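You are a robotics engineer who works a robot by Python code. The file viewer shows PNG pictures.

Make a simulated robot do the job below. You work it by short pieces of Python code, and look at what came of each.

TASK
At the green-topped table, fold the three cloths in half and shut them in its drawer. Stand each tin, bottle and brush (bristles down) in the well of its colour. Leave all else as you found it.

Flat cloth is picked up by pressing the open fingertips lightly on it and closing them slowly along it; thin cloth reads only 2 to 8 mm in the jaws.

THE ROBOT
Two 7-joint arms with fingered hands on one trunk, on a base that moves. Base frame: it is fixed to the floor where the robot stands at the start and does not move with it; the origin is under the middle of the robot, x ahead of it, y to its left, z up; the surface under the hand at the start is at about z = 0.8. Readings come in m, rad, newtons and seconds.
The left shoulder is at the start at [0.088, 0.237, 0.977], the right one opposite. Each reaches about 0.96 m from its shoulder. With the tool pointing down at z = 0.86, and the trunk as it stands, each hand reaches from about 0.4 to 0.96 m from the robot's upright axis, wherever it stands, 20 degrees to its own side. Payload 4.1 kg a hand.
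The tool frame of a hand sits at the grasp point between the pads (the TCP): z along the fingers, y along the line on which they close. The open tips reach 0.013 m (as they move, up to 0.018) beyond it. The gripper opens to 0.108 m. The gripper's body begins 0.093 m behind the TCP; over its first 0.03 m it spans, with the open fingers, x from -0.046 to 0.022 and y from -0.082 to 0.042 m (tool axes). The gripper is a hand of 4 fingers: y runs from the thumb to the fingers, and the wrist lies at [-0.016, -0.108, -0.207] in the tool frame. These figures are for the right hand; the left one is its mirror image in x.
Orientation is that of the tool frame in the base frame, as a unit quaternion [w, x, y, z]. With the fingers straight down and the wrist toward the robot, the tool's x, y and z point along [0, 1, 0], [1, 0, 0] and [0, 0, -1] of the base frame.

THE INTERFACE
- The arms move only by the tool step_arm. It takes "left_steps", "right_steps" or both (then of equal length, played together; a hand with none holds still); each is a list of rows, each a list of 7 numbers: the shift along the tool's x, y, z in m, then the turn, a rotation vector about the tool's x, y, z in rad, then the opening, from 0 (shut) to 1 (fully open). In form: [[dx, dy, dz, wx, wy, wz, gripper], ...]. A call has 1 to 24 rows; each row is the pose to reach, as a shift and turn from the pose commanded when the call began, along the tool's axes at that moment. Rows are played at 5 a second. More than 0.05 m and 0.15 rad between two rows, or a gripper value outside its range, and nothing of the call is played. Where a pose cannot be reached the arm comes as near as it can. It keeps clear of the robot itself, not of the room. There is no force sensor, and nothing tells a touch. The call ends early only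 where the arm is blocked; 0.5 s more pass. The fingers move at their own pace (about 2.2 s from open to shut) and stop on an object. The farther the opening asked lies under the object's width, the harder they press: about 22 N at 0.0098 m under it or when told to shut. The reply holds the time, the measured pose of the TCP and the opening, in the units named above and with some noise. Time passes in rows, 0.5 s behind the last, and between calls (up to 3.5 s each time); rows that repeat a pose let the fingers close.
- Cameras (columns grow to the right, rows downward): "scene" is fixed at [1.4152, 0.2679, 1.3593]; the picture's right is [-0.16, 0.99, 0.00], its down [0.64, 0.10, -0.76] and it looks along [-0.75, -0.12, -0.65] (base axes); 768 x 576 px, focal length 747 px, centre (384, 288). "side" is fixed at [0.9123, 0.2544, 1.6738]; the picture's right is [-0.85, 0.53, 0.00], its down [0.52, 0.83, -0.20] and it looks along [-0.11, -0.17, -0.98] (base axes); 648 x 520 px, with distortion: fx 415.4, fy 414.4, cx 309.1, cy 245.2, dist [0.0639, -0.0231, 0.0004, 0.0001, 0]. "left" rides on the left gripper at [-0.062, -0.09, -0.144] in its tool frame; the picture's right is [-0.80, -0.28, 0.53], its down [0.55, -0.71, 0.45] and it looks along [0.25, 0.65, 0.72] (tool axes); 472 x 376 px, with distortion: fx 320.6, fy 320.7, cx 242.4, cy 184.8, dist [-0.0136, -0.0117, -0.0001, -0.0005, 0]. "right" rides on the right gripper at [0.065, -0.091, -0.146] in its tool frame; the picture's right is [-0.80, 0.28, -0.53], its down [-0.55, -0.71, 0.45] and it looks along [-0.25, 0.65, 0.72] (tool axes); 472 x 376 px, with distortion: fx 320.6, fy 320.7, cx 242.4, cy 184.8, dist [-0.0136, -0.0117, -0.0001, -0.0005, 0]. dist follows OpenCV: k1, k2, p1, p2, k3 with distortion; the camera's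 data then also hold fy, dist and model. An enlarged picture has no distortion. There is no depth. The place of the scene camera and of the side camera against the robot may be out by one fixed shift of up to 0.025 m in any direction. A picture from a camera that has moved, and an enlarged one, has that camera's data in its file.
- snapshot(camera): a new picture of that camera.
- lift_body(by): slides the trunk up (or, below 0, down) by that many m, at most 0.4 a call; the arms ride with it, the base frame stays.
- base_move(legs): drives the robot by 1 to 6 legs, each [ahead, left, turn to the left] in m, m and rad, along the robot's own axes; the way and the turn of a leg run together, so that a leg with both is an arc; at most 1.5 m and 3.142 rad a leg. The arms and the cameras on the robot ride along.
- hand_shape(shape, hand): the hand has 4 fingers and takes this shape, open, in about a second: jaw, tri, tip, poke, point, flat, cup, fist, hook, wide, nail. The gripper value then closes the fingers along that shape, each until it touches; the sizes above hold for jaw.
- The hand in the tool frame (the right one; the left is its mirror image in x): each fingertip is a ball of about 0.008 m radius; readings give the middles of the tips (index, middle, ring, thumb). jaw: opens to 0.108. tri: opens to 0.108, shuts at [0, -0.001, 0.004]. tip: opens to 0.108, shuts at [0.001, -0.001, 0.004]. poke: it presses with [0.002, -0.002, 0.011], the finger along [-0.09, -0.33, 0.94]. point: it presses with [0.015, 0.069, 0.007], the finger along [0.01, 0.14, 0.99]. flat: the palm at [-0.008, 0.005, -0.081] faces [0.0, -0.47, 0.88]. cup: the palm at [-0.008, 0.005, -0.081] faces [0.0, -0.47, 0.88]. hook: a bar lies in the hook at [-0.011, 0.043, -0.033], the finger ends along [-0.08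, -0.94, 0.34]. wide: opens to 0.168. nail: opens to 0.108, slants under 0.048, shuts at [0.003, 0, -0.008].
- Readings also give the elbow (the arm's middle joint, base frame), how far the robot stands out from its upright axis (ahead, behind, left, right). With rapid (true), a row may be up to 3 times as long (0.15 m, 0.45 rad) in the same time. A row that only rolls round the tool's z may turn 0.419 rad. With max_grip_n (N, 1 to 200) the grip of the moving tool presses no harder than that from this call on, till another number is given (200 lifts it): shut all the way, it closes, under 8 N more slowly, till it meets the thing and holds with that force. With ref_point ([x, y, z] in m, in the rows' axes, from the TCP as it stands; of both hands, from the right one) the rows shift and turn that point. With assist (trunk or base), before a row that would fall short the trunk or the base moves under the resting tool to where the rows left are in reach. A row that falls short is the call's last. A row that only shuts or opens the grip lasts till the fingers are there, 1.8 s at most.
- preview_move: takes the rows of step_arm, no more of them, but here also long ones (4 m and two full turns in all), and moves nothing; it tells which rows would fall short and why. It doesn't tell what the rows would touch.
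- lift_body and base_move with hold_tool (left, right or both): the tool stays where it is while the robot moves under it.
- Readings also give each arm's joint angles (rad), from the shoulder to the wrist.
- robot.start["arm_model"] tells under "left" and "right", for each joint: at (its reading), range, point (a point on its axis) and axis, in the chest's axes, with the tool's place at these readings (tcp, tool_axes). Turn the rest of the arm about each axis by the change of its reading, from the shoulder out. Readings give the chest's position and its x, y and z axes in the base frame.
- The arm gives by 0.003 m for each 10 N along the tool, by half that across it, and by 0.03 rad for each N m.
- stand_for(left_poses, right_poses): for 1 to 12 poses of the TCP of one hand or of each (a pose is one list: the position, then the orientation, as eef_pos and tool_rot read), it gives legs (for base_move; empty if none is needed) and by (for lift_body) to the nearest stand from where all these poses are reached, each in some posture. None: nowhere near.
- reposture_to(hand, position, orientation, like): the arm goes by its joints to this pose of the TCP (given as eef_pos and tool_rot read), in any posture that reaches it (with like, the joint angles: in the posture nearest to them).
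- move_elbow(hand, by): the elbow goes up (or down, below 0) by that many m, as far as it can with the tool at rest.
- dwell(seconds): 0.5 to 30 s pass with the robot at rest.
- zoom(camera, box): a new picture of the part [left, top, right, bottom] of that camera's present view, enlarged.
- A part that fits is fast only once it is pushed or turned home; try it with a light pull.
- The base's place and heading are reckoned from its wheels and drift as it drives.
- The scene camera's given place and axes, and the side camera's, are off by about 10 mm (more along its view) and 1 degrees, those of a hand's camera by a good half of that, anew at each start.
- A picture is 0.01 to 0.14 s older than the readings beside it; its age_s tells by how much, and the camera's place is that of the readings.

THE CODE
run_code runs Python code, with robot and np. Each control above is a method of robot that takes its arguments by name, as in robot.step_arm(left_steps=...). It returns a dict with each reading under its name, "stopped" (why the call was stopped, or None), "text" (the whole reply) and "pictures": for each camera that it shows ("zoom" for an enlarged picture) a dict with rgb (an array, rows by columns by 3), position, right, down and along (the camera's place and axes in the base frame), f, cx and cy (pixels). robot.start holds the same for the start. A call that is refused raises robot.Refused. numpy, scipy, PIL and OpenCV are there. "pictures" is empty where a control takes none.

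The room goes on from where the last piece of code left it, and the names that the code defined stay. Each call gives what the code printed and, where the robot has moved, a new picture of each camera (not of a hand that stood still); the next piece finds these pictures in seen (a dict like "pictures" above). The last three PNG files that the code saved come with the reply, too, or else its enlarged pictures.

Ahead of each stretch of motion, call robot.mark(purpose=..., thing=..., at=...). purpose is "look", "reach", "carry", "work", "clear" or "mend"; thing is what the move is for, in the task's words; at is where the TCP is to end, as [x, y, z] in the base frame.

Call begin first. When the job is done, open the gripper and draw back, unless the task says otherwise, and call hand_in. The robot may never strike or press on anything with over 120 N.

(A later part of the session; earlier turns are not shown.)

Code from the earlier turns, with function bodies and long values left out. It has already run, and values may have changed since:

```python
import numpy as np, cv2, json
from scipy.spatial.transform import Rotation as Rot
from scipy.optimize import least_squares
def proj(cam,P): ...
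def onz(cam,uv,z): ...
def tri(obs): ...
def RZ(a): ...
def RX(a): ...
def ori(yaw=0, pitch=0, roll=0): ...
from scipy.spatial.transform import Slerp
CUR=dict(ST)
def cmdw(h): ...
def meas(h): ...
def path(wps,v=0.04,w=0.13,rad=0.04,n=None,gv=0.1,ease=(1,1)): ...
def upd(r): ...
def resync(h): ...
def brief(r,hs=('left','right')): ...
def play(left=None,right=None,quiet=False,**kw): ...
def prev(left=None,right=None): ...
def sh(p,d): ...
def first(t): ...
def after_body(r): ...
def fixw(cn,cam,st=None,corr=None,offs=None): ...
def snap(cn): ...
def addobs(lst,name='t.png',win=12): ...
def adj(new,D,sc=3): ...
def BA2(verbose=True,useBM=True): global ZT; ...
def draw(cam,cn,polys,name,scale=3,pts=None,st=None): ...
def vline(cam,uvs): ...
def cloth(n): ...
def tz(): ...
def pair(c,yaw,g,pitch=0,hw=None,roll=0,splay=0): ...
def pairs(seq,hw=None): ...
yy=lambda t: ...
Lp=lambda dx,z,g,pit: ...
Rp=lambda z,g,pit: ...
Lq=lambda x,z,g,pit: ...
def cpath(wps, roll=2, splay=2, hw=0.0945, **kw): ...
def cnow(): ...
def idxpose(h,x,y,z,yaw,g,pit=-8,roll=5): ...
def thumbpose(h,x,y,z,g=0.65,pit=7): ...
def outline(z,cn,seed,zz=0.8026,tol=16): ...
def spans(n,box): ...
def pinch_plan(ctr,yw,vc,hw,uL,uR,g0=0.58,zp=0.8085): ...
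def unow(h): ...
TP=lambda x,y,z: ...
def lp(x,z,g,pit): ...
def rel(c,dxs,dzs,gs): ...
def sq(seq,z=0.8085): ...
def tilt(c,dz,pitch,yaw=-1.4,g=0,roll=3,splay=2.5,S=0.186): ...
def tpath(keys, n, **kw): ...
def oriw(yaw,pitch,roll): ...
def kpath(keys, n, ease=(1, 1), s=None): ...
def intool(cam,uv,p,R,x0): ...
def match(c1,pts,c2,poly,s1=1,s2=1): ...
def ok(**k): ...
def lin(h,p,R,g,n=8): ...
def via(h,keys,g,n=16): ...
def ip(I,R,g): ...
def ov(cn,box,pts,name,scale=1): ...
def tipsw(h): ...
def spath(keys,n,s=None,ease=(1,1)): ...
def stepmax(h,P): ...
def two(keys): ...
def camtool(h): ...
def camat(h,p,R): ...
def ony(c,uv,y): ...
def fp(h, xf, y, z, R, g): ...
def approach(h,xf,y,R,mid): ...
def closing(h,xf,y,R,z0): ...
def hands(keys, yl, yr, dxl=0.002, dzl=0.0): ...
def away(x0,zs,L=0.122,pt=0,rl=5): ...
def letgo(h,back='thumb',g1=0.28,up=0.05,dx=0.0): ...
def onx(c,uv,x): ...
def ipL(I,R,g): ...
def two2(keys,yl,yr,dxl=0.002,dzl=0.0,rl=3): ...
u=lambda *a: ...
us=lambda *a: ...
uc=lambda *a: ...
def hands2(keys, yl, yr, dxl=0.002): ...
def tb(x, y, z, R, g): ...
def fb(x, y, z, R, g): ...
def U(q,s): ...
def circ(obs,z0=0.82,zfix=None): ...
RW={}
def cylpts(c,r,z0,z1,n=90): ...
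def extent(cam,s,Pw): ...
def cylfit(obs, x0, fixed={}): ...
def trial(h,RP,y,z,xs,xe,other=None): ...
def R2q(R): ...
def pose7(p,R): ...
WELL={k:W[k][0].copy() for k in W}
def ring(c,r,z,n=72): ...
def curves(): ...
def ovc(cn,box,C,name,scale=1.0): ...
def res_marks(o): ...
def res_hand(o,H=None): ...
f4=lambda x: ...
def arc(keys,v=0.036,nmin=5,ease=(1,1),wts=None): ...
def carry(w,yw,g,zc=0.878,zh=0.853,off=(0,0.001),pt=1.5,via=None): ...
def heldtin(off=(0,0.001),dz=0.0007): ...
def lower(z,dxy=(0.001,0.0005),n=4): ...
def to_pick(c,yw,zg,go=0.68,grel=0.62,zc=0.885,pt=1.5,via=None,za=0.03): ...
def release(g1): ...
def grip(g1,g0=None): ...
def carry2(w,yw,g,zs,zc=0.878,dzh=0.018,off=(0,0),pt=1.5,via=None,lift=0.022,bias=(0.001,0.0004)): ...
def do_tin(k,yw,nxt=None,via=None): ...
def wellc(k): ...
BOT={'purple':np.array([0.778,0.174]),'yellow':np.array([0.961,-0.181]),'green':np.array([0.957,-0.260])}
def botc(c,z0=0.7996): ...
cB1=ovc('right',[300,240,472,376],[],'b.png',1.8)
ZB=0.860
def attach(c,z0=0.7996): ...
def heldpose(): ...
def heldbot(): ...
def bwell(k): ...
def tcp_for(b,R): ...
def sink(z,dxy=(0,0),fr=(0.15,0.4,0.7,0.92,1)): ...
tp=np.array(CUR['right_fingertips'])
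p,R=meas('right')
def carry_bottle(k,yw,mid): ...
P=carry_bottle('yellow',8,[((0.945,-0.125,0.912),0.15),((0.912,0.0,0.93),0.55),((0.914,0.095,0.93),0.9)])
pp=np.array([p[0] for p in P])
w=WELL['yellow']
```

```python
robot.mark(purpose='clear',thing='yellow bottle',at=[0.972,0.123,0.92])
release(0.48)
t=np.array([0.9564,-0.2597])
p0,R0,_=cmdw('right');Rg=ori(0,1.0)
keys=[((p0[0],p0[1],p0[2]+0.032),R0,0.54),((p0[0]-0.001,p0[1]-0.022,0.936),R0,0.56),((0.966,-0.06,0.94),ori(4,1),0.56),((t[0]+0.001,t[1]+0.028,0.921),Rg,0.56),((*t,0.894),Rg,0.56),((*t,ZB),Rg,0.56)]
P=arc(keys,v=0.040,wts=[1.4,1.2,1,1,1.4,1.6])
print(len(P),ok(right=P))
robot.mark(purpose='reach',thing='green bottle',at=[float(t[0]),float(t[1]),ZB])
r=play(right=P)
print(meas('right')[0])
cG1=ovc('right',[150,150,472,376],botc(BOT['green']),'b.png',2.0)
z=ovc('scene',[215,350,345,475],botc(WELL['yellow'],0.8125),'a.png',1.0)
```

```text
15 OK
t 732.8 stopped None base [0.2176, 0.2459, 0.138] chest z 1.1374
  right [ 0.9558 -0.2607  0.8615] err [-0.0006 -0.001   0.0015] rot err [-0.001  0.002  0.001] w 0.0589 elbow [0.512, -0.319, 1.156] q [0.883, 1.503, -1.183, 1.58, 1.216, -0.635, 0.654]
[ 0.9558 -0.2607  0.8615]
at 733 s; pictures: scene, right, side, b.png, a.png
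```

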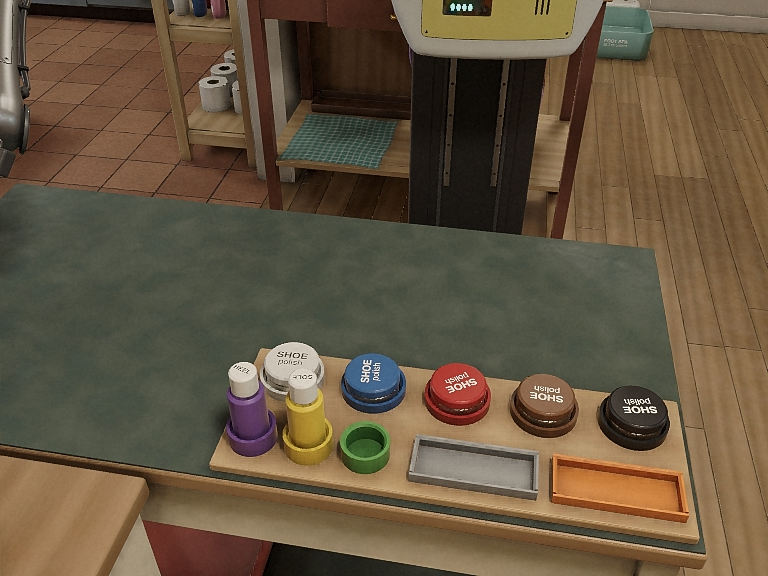

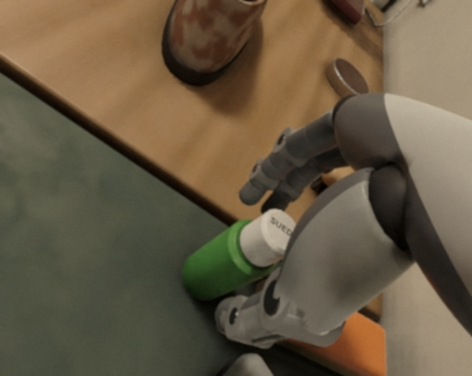

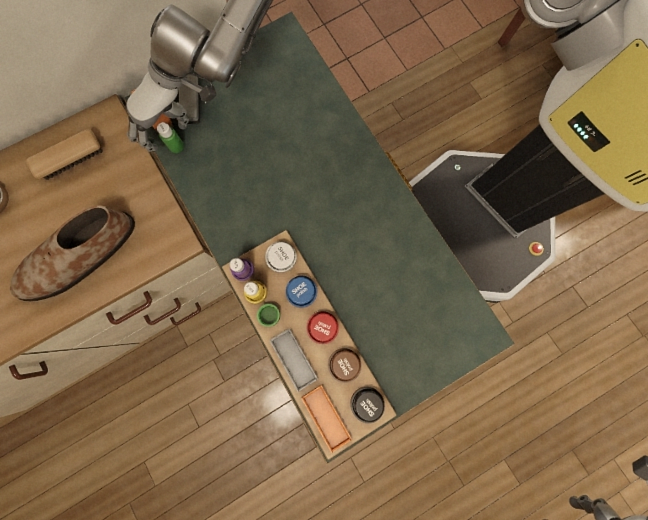

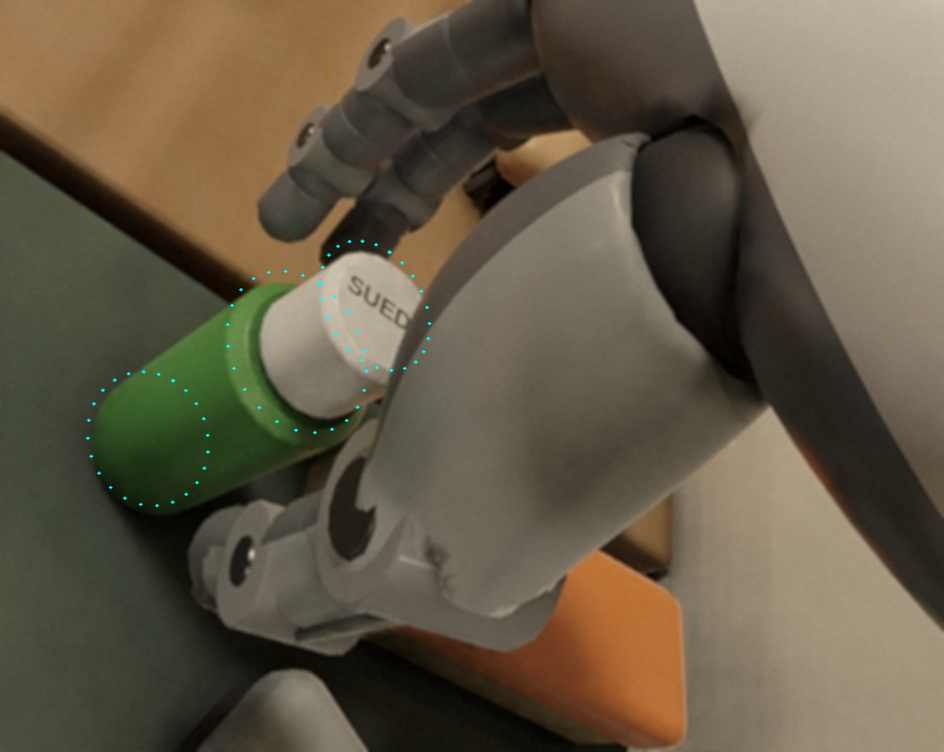

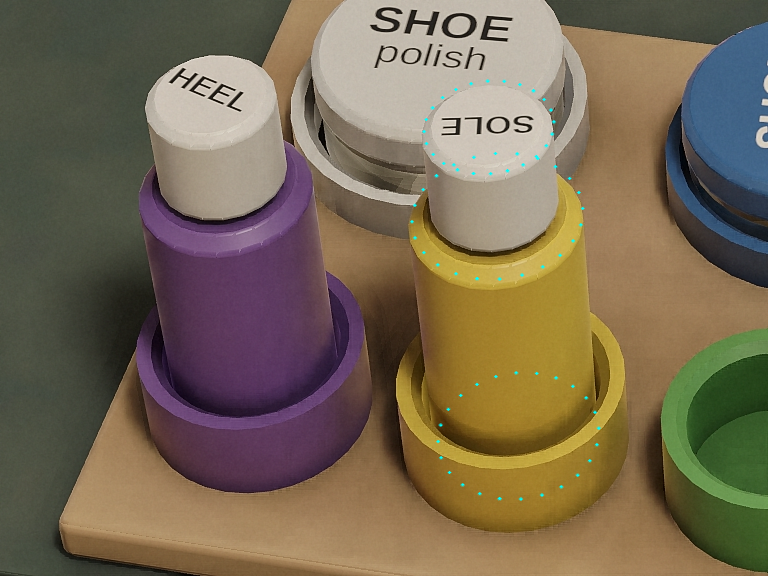

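```python
cG2=fixw('right',robot.snapshot(camera='right')['pictures']['right'])
r=grip(0.20)
tp=np.array(CUR['right_fingertips'])
assert abs(tp[0,1]-tp[3,1]-0.043)<0.004
p,R=meas('right');attach((p+R@np.array([-0.0004,0.0,0]))[:2])
P=carry_bottle('green',10,[((0.942,-0.20,0.912),0.12),((0.910,0.0,0.932),0.55),((0.914,0.148,0.932),0.9)])
print(len(P),ok(right=P))
pp=np.array([p[0] for p in P]);dm=[np.linalg.norm(pp[:,:2]-WELL[k][:2],axis=1).min() for k in('purple','yellow')];print(dm)
assert min(dm)>0.05
w=WELL['green']
robot.mark(purpose='carry',thing='green bottle',at=[float(w[0]),float(w[1]),0.873])
r=play(right=P)
print(heldpose()[0],w)
z=ovc('right',[150,150,330,376],bwell('green')+heldbot(),'b.png',1.6)
c1=ovc('scene',[290,355,410,480],bwell('green')+heldbot(),'a.png',1.3)
```

```text
t 735.5 stopped None base [0.2177, 0.2459, 0.138] chest z 1.1374
  right [ 0.9558 -0.2603  0.8608] err [-0.0006 -0.0006  0.0008] rot err [-0.003  0.003  0.001] w 0.0288 elbow [0.512, -0.319, 1.156] q [0.883, 1.501, -1.183, 1.58, 1.215, -0.635, 0.656]
[[0.0095, 0.021, 0.0043], [-0.0099, 0.0218, 0.0042], [-0.0269, -0.0069, -0.067], [-0.0011, -0.0209, 0.0031]]
in hand [-0.0002 -0.0009  0.0612]
18 OK
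[np.float64(0.062396967924863905), np.float64(0.05436298239608833)]
t 740.3 stopped None base [0.2176, 0.2459, 0.138] chest z 1.1365
  right [0.9731 0.1785 0.8996] err [-0.0002  0.      0.0009] rot err [-0.001 -0.003  0.002] w 0.0282 elbow [0.675, -0.148, 1.105] q [1.216, 0.897, -1.244, 1.784, 0.812, -1.19, 1.222]
[0.9735 0.1782 0.8384] [0.9735 0.1788 0.8322 0.0232]
at 740 s; pictures: scene, right, side, b.png, a.png
```

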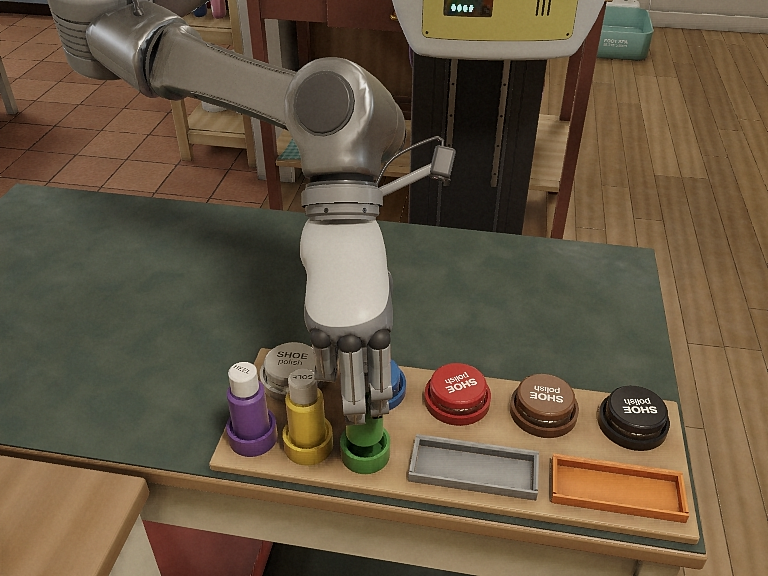

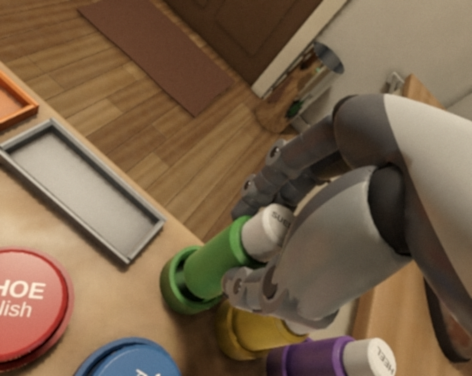

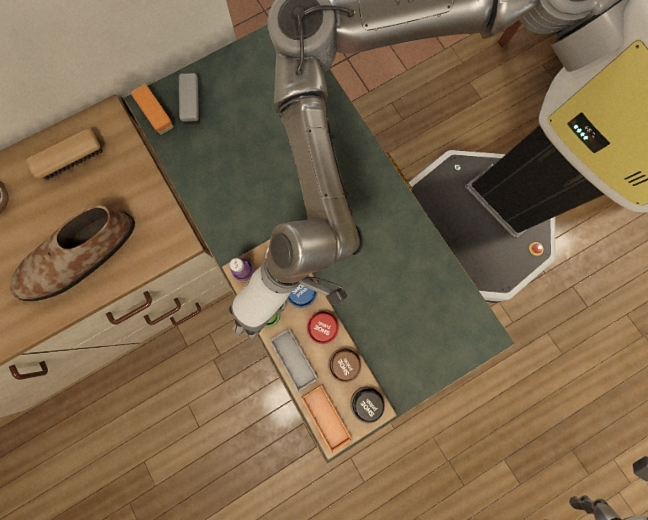

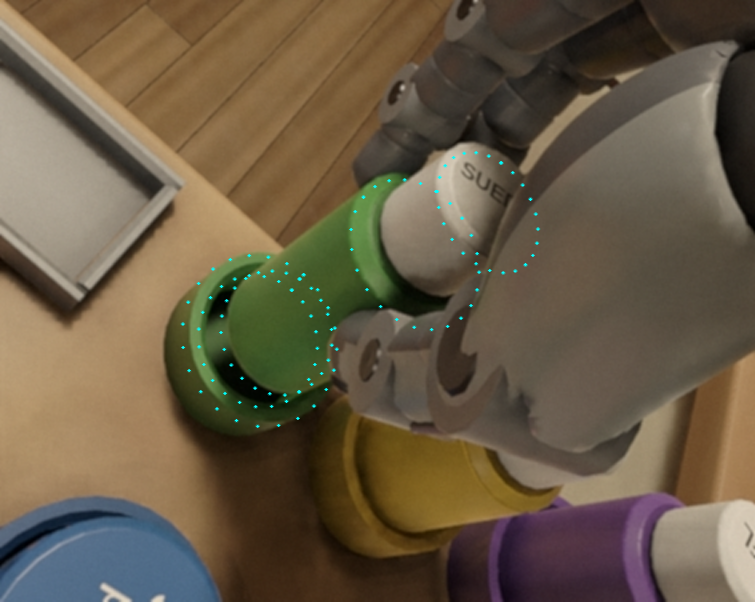

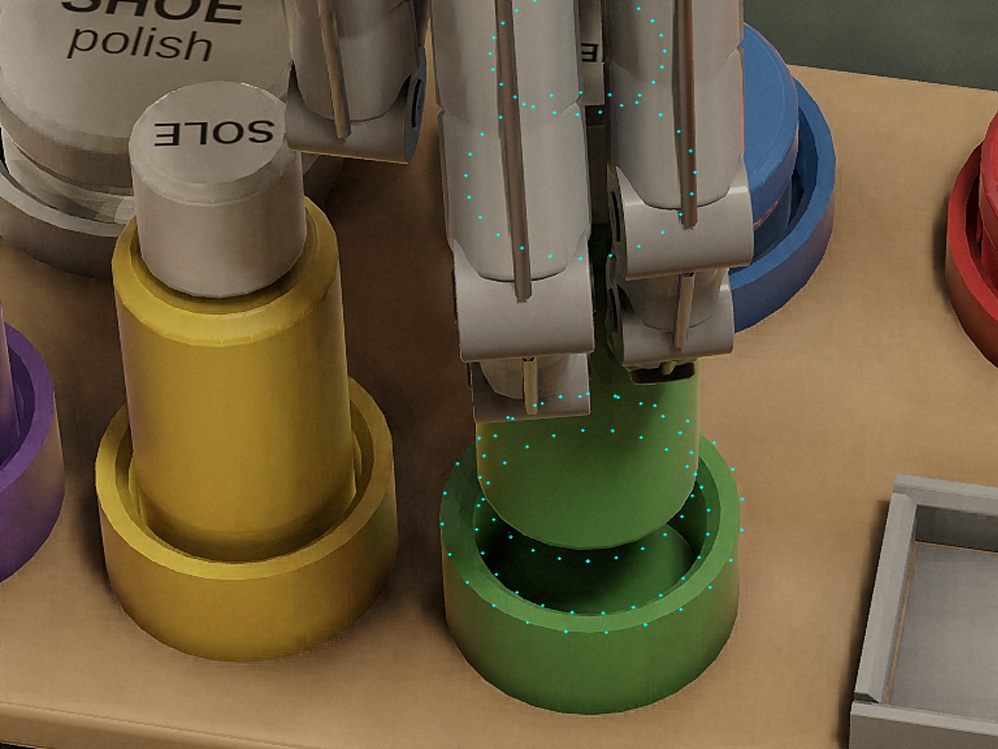

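```python
cW1=fixw('right',robot.snapshot(camera='right')['pictures']['right'])
r=sink(0.8728,(0.0004,0.0003))
print(heldpose()[0],w)
c1=ovc('scene',[290,355,410,480],bwell('green')+heldbot(),'a.png',1.0)
cS2=ovc('side',[115,60,215,140],[],'b.png',1.8)
cW2=ovc('right',[0,70,200,260],[np.vstack([RW['grey'],RW['grey'][:1]])],'c.png',2.0)
print(RW)
```

```text
t 741.8 stopped None base [0.2176, 0.2459, 0.138] chest z 1.1365
  right [0.9732 0.1786 0.874 ] err [-0.0005 -0.0002  0.0012] rot err [-0.001 -0.003  0.002] w 0.0278 elbow [0.674, -0.147, 1.089] q [1.176, 0.878, -1.257, 1.765, 0.764, -1.164, 1.232]
[0.9736 0.1783 0.8128] [0.9735 0.1788 0.8322 0.0232]
{'grey': array([[0.952 , 0.2236, 0.8228],
       [0.9978, 0.2227, 0.8242],
       [0.9996, 0.3371, 0.8238],
       [0.9543, 0.3379, 0.8231]]), 'orange': array([[0.9546, 0.351 , 0.8226],
       [1.0007, 0.3496, 0.8236],
       [1.0031, 0.4647, 0.8245],
       [0.9573, 0.4657, 0.823 ]])}
at 742 s; pictures: scene, right, side, a.png, b.png, c.png
```

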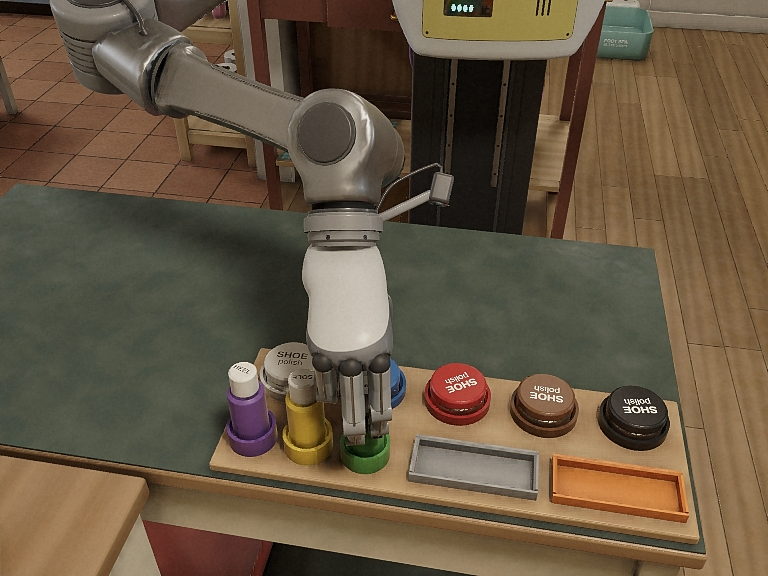

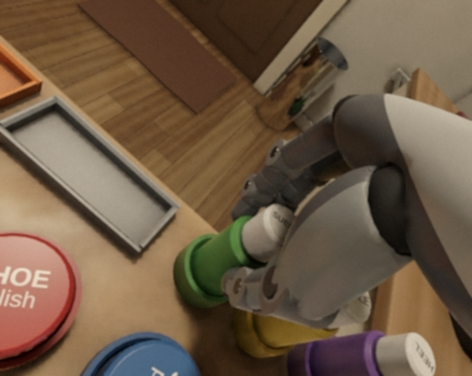

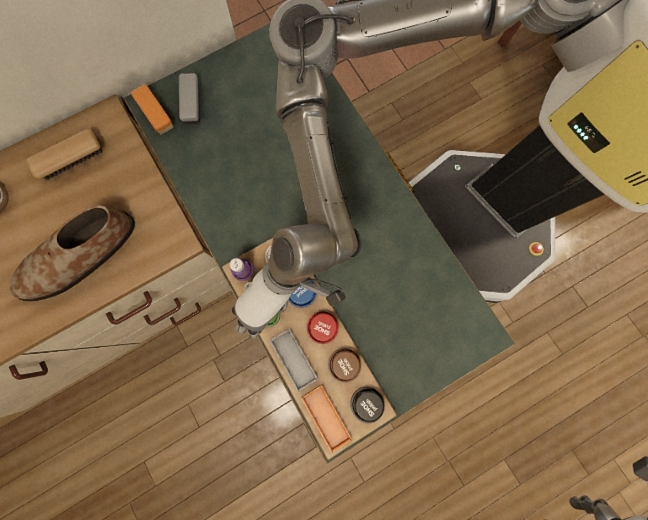

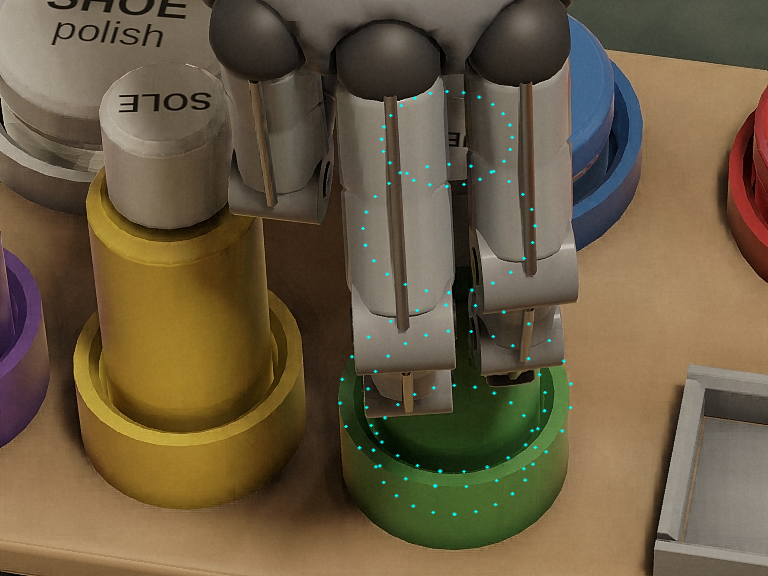

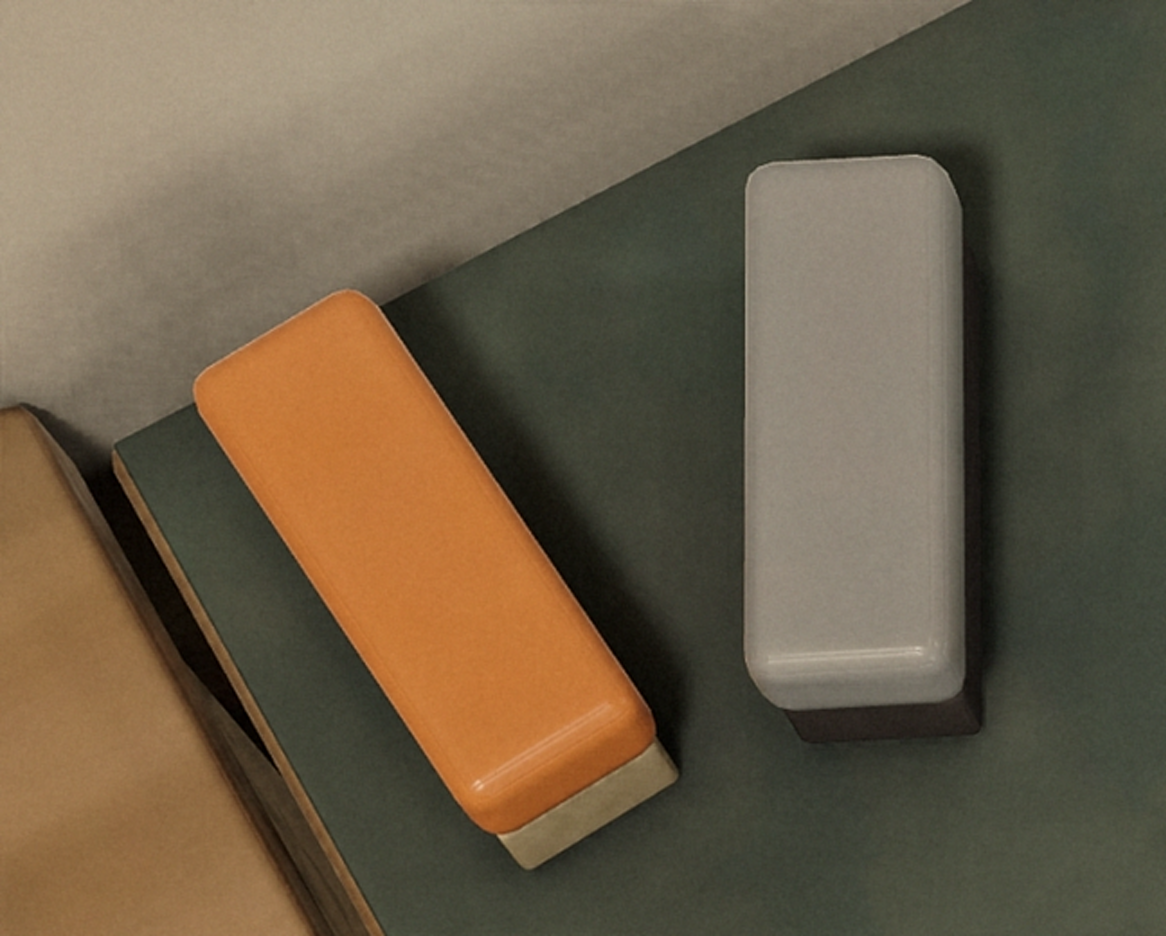

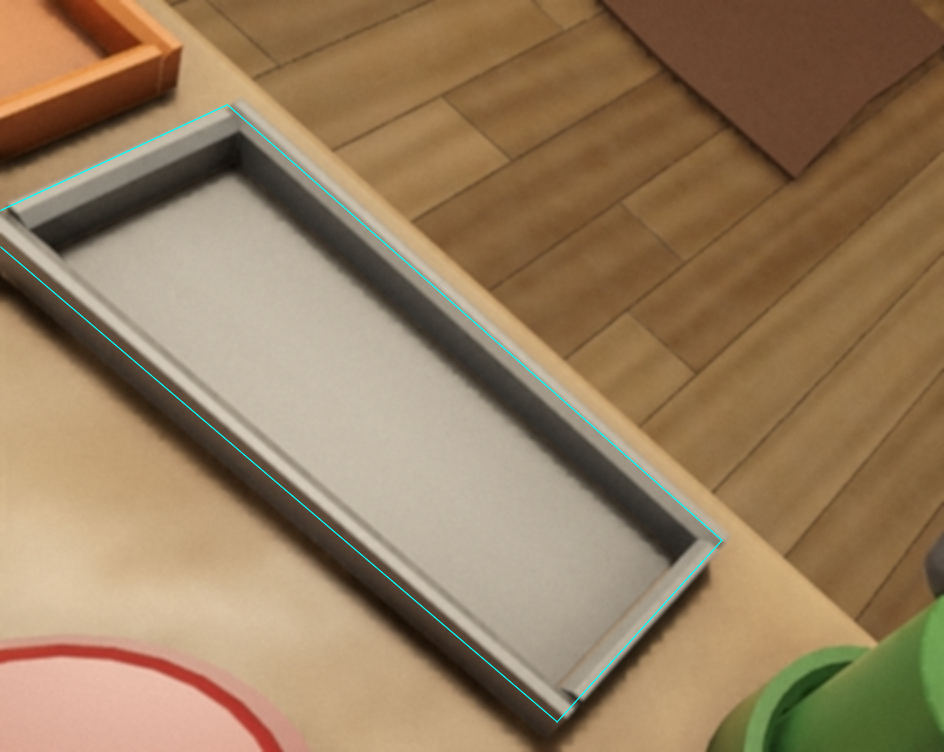

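```python
def Us(q,s): return (np.array(q,float)+0.5)/s-0.5
for nm,q in (('or',[(527,870),(679,778)]),('gr',[(805,743),(982,732)])):
    Pw=onz(cS2,Us(q,1.8),0.7996);d=Pw[1]-Pw[0];print(nm,np.round(Pw,4),np.linalg.norm(d),np.degrees(np.arctan2(-d[1],-d[0])))
# rounded box model
def rbox(L,W,z0,z1,r,n=7):
    pts=[]
    a=np.linspace(0,np.pi/2,n)
    for sx in(-1,1):
        for sy in(-1,1):
            for sz,zz in((-1,z0+r),(1,z1-r)):
                for th in a:
                    for ph in a:
                        pts.append([sx*(W/2-r+r*np.cos(th)*np.cos(ph)),sy*(L/2-r+r*np.cos(th)*np.sin(ph)),zz+sz*r*np.sin(th)])
    return np.array(pts)
def place(Pl,c,yw): return Pl@RZ(np.radians(yw)).T+np.array([c[0],c[1],0])
from scipy.spatial import ConvexHull
def hull2(cam,Pw,s):
    q=(proj(cam,Pw)+0.5)*s-0.5;H=ConvexHull(q);return q[H.vertices],H.equations
def sdist(eq,pts): return (np.array(pts,float)@eq[:,:2].T+eq[:,2]).max(1)
# silhouette points of the backs
S_or=[(194,390),(250,487),(320,594),(400,716),(465,807),(500,833),(560,803),(620,766),(654,735),(600,636),(520,514),(440,392),(385,309),(347,290),(300,313),(240,348)]
S_gr=[(746,200),(745,400),(745,640),(790,709),(860,706),(930,702),(964,680),(964,500),(963,260),(950,180),(915,155),(850,157),(780,161)]
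G1_or=[(600,551),(640,574),(680,603),(684,660),(687,720),(660,747),(600,722),(520,685),(440,645)]
B1_or=[(521,160),(620,272),(720,394),(845,548),(355,318),(450,430),(550,553),(645,672)]
B1_gr=[(324,327),(385,485),(457,675),(88,535),(110,610),(130,672)]
G1_gr=[(290,670),(320,678),(345,715),(366,748),(250,690),(200,748)]
def res(x):
    L,W,z0,z1,r=x[6:11];B=rbox(L,W,z0,z1,r);o=place(B,x[0:2],x[2]);g=place(B,x[3:5],x[5])
    out=[sdist(hull2(cS2,o,1.8)[1],S_or)/5.2,sdist(hull2(cS2,g,1.8)[1],S_gr)/5.2,
         0.5*sdist(hull2(cG1,o,2.0)[1],G1_or)/4.5,0.5*sdist(hull2(cB1,o,1.8)[1],B1_or)/8,0.5*sdist(hull2(cB1,g,1.8)[1],B1_gr)/10,0.5*sdist(hull2(cG1,g,2.0)[1],G1_gr)/6]
    return np.concatenate(out)
x0=np.array([0.965,-0.36,3,0.876,-0.333,-31,0.105,0.038,0.818,0.84,0.005])
s=least_squares(res,x0,x_scale=[.001,.001,1,.001,.001,1,.001,.001,.001,.001,.001],diff_step=1e-4,loss='soft_l1',f_scale=0.5)
print(np.round(s.x,4));print(np.round(s.fun,1))
XB=s.x
```

```text
or [[ 0.9741 -0.3056  0.7996]
 [ 0.9395 -0.307   0.7996]] 0.03460085076374783 2.2700235837880016
gr [[ 0.9149 -0.3004  0.7996]
 [ 0.8842 -0.2839  0.7996]] 0.03489560100173111 -28.210855677138547
[  0.9587  -0.356    2.2477   0.8751  -0.336  -28.5422   0.1099   0.0399   0.8168   0.8375   0.0065]
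[ 0.3  0.2  0.2  0.2 -0.4  0.1  0.  -0.1  0.1 -0.1  0.1  0.3  0.3 -0.2 -0.2 -0.1 -0.1 -0.  -0.1  0.1  0.2  0.2 -0.  -0.2 -0.1 -0.  -0.2  0.1  0.  -0.3 -0.3
  0.4  0.5  0.6  0.6 -0.5 -0.2 -0.1 -0.1  0.2  0.1  0.   0.1 -0.1 -0.   0.1  0.1 -0.  -0.1 -0.1 -0.  -0.  -0.7 -0.1 -0.  -0.1 -0.8 -0.8]
at 742 s; pictures: none, as the robot has not moved
```

```python
cA=ovc('scene',[400,420,550,510],[],'a.png',1.6)
cB=ovc('scene',[545,440,695,530],[],'b.png',1.6)
cC=ovc('side',[262,322,372,458],[],'c.png',2.0)
```

```text
at 742 s; pictures: a.png, b.png, c.png
```

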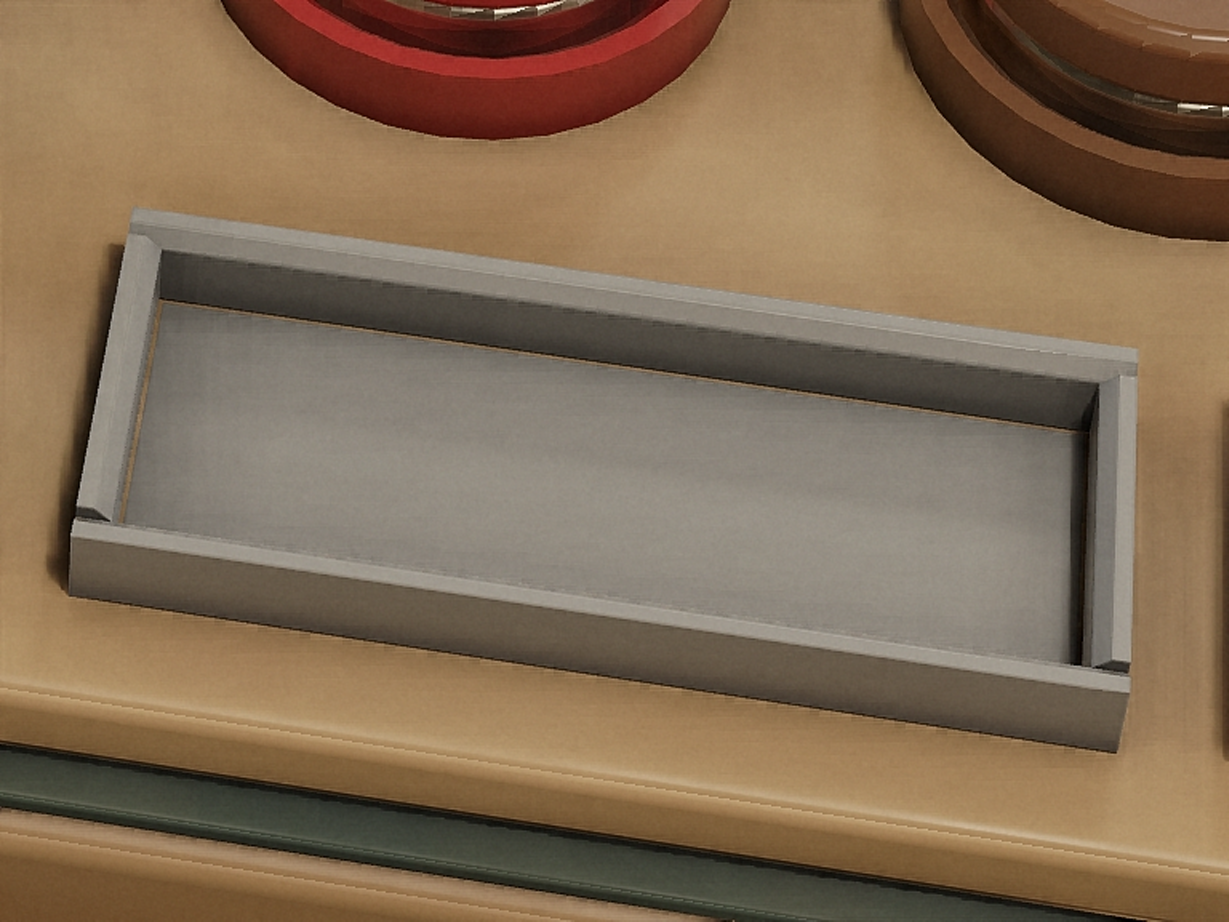

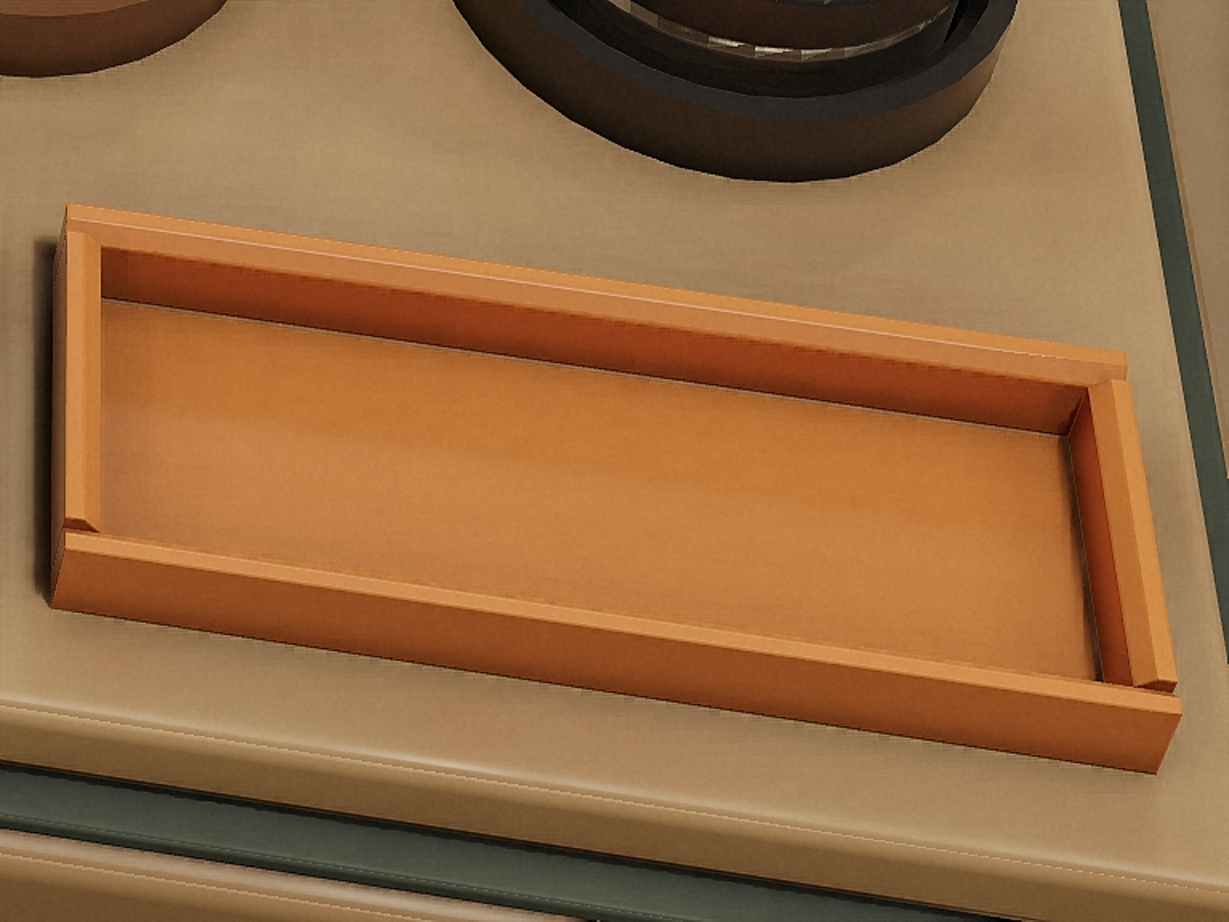

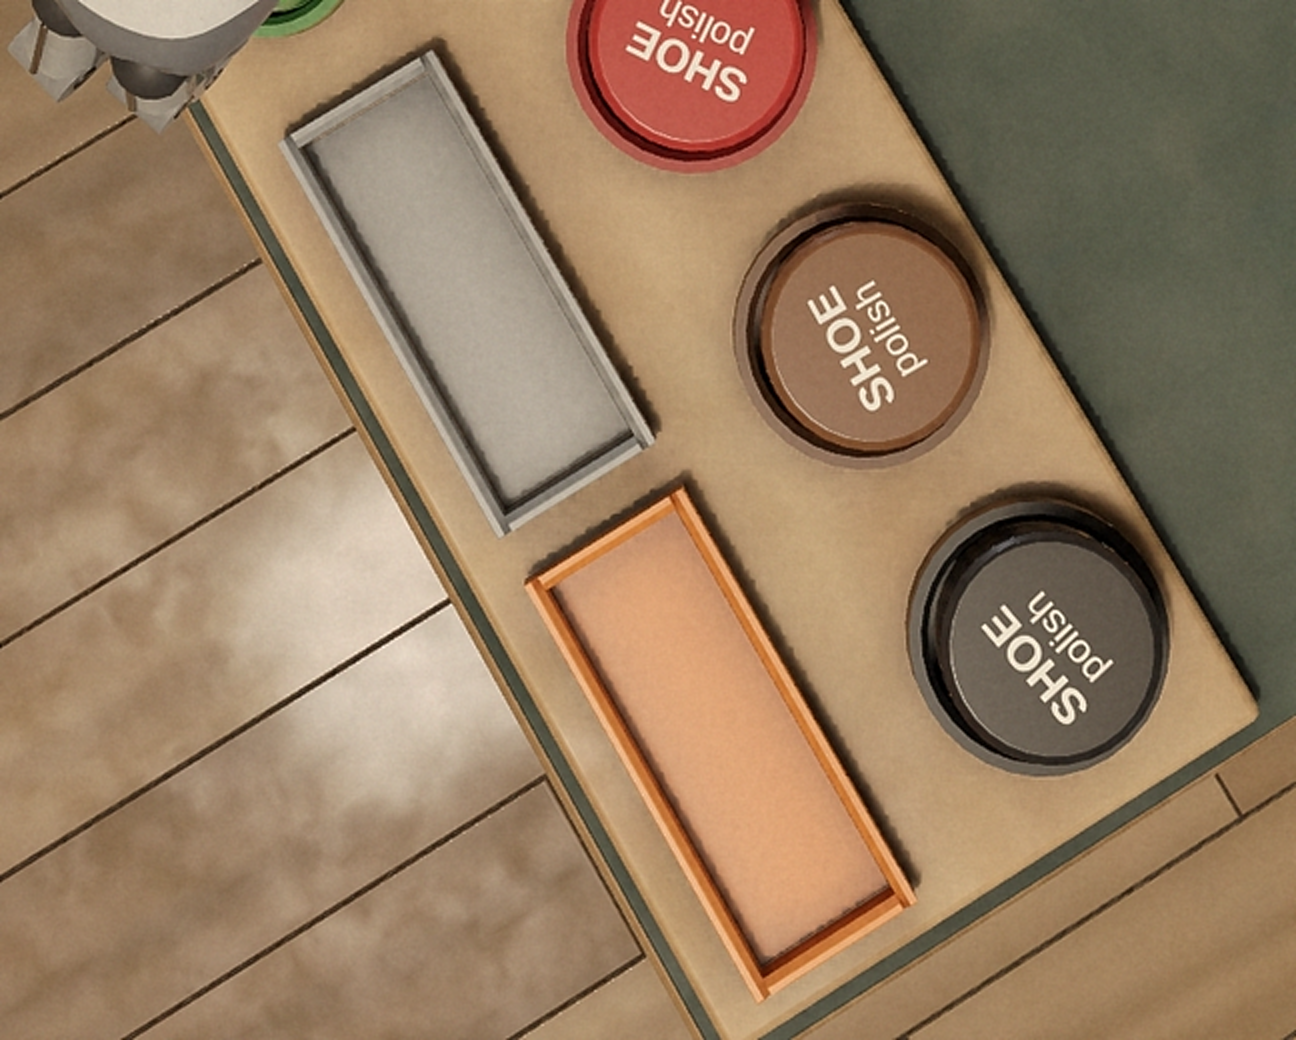

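```python
G={'grey':(cA,[(132,208),(72,534),(1130,693),(1138,350)],[(432,50),(279,145),(499,537),(655,441)]),
   'orange':(cB,[(67,204),(64,548),(1182,714),(1126,353)],[(682,486),(524,582),(759,1002),(915,903)])}
RC={}
for k,(cc,a,b) in G.items():
    Pw=np.array([tri([(cc,Us(u,1.6)),(cC,Us(v,2.0))])[0] for u,v in zip(a,b)])
    A=onz(cc,Us(a,1.6),0.8232);B=onz(cC,Us(b,2.0),0.8232)
    print(k,np.round(Pw,4),'\nscene',np.round(A.mean(0),4),'side',np.round(B.mean(0),4))
    for X in(A,B):
        d=(X[2]+X[3]-X[0]-X[1])/2;e=(X[1]+X[2]-X[0]-X[3])/2;print('  L',np.linalg.norm(d),'W',np.linalg.norm(e),'yaw',np.degrees(np.arctan2(-d[0],d[1])))
    RC[k]=(A.mean(0)+B.mean(0))[:2]/2
print('hand',np.round(onz(cW2,Us([(562,717),(724,539),(237,101)],2.0),0.8232),4))
print('inner',np.round(onz(cA,Us([(161,299),(1088,433)],1.6),0.8125),4))
print(RC)
```

```text
grey [[0.9516 0.2236 0.8234]
 [0.9982 0.223  0.8234]
 [1.0006 0.3371 0.8228]
 [0.9543 0.3382 0.8233]] 
scene [0.9762 0.2804 0.8232] side [0.9762 0.2805 0.8232]
  L 0.1148713015999278 W 0.04668851630972157 yaw -1.4122038642982842
  L 0.11393235991091967 W 0.046475150385605825 yaw -1.280923296045625
orange [[0.9543 0.3513 0.8228]
 [1.001  0.3499 0.8227]
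 [1.0036 0.4651 0.8226]
 [0.958  0.4659 0.824 ]] 
scene [0.9794 0.4083 0.8232] side [0.9792 0.4078 0.8232]
  L 0.11495986376260076 W 0.04670490639080232 yaw -1.3309125666759294
  L 0.11514646432428884 W 0.046052311006887094 yaw -1.5784364193401232
hand [[0.9529 0.2234 0.8232]
 [0.999  0.2224 0.8232]
 [1.002  0.3372 0.8232]]
inner [[0.9554 0.2277 0.8125]
 [0.9581 0.3341 0.8125]]
{'grey': array([0.9762, 0.2805]), 'orange': array([0.9793, 0.408 ])}
at 742 s; pictures: none, as the robot has not moved
```

```python
BR={'orange':(XB[0:2].copy(),XB[2]),'grey':(XB[3:5].copy(),XB[5])}
ZR=0.8308
def brushc(c=(0,0),yw=0,z0=0.7996):
    def rect(W,L,z): return np.array([[-W/2,-L/2,z],[W/2,-L/2,z],[W/2,L/2,z],[-W/2,L/2,z],[-W/2,-L/2,z]])
    return [place(X,c,yw) for X in (rect(0.0346,0.100,z0),rect(0.040,0.110,z0+0.0275))]
def brushsil(cam,b,Q,s):
    B=rbox(0.11,0.04,0.0172,0.0379,0.0065)@Q.T+b
    q=proj(cam,B);H=ConvexHull(q);return B[H.vertices]
t,yw=BR['grey'];t=t+[0.0003,0.0005]
p0,R0,_=cmdw('right');Rg=ori(yw,1.0)
keys=[((p0[0],p0[1],p0[2]+0.032),R0,0.54),((p0[0]-0.008,p0[1]-0.022,0.936),ori(9,1),0.55),((0.925,0.0,0.934),ori(-4,1),0.55),((t[0]+0.008,t[1]+0.075,0.892),ori(-24,1),0.55),((*t,0.86),Rg,0.55),((*t,ZR),Rg,0.55)]
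P=arc(keys,v=0.040,wts=[1.4,1.2,1,1,1.3,1.7])
print(len(P),ok(right=P));print(np.round([p[0] for p in P],3))
```

```text
19 OK
[[ 0.974  0.179  0.884]
 [ 0.974  0.179  0.906]
 [ 0.967  0.16   0.935]
 [ 0.958  0.133  0.936]
 [ 0.948  0.096  0.936]
 [ 0.937  0.054  0.935]
 [ 0.928  0.012  0.934]
 [ 0.92  -0.026  0.933]
 [ 0.913 -0.066  0.929]
 [ 0.906 -0.106  0.924]
 [ 0.899 -0.146  0.918]
 [ 0.894 -0.184  0.91 ]
 [ 0.888 -0.221  0.902]
 [ 0.884 -0.255  0.894]
 [ 0.88  -0.289  0.885]
 [ 0.877 -0.322  0.873]
 [ 0.875 -0.335  0.859]
 [ 0.875 -0.335  0.841]
 [ 0.875 -0.335  0.831]]
at 742 s; pictures: scene, side
```

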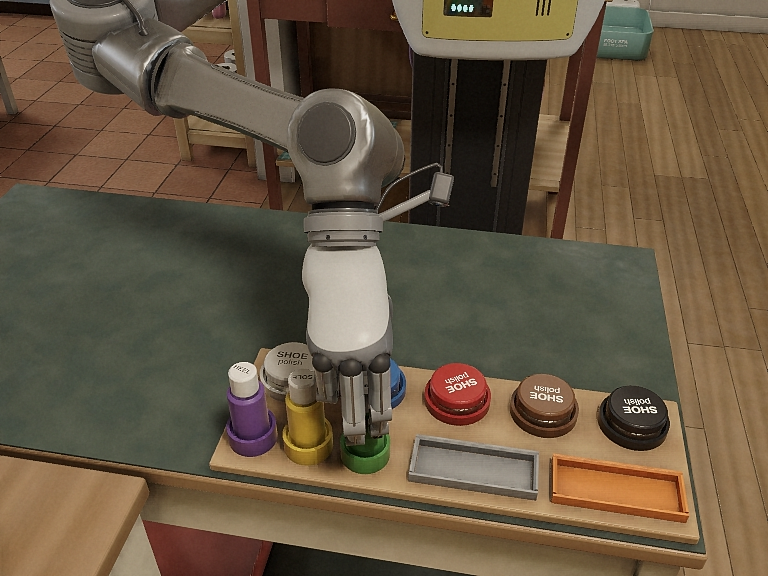

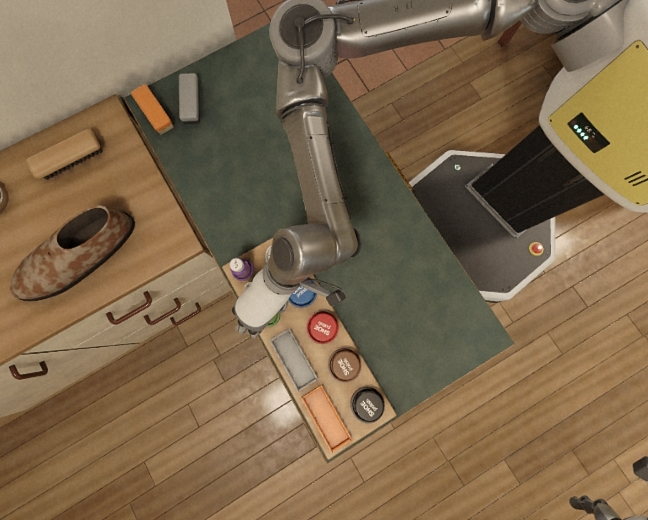

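```python
robot.mark(purpose='clear',thing='green bottle',at=[0.973,0.179,0.92])
release(0.48)
P=arc(keys,v=0.040,wts=[1.4,1.2,1,1,1.3,1.7])
robot.mark(purpose='reach',thing='grey brush',at=[float(t[0]),float(t[1]),ZR])
r=play(right=P)
print(meas('right')[0])
cH1=ovc('right',[100,100,472,376],brushc(*BR['grey'])+brushc(*BR['orange']),'b.png',2.2)
z=ovc('scene',[215,350,405,480],botc(WELL['green'],0.8125),'a.png',1.2)
cS3=ovc('side',[115,50,235,150],brushc(*BR['grey'])+brushc(*BR['orange']),'c.png',1.4)
```

```text
t 748.4 stopped None base [0.2176, 0.2459, 0.138] chest z 1.1386
  right [ 0.8758 -0.3367  0.832 ] err [ 0.0004 -0.0012  0.0012] rot err [ 0.002 -0.002 -0.003] w 0.0579 elbow [0.455, -0.344, 1.172] q [0.654, 1.644, -1.171, 1.731, 0.806, -0.721, 1.424]
[ 0.8758 -0.3367  0.832 ]
at 748 s; pictures: scene, right, side, b.png, a.png, c.png
```

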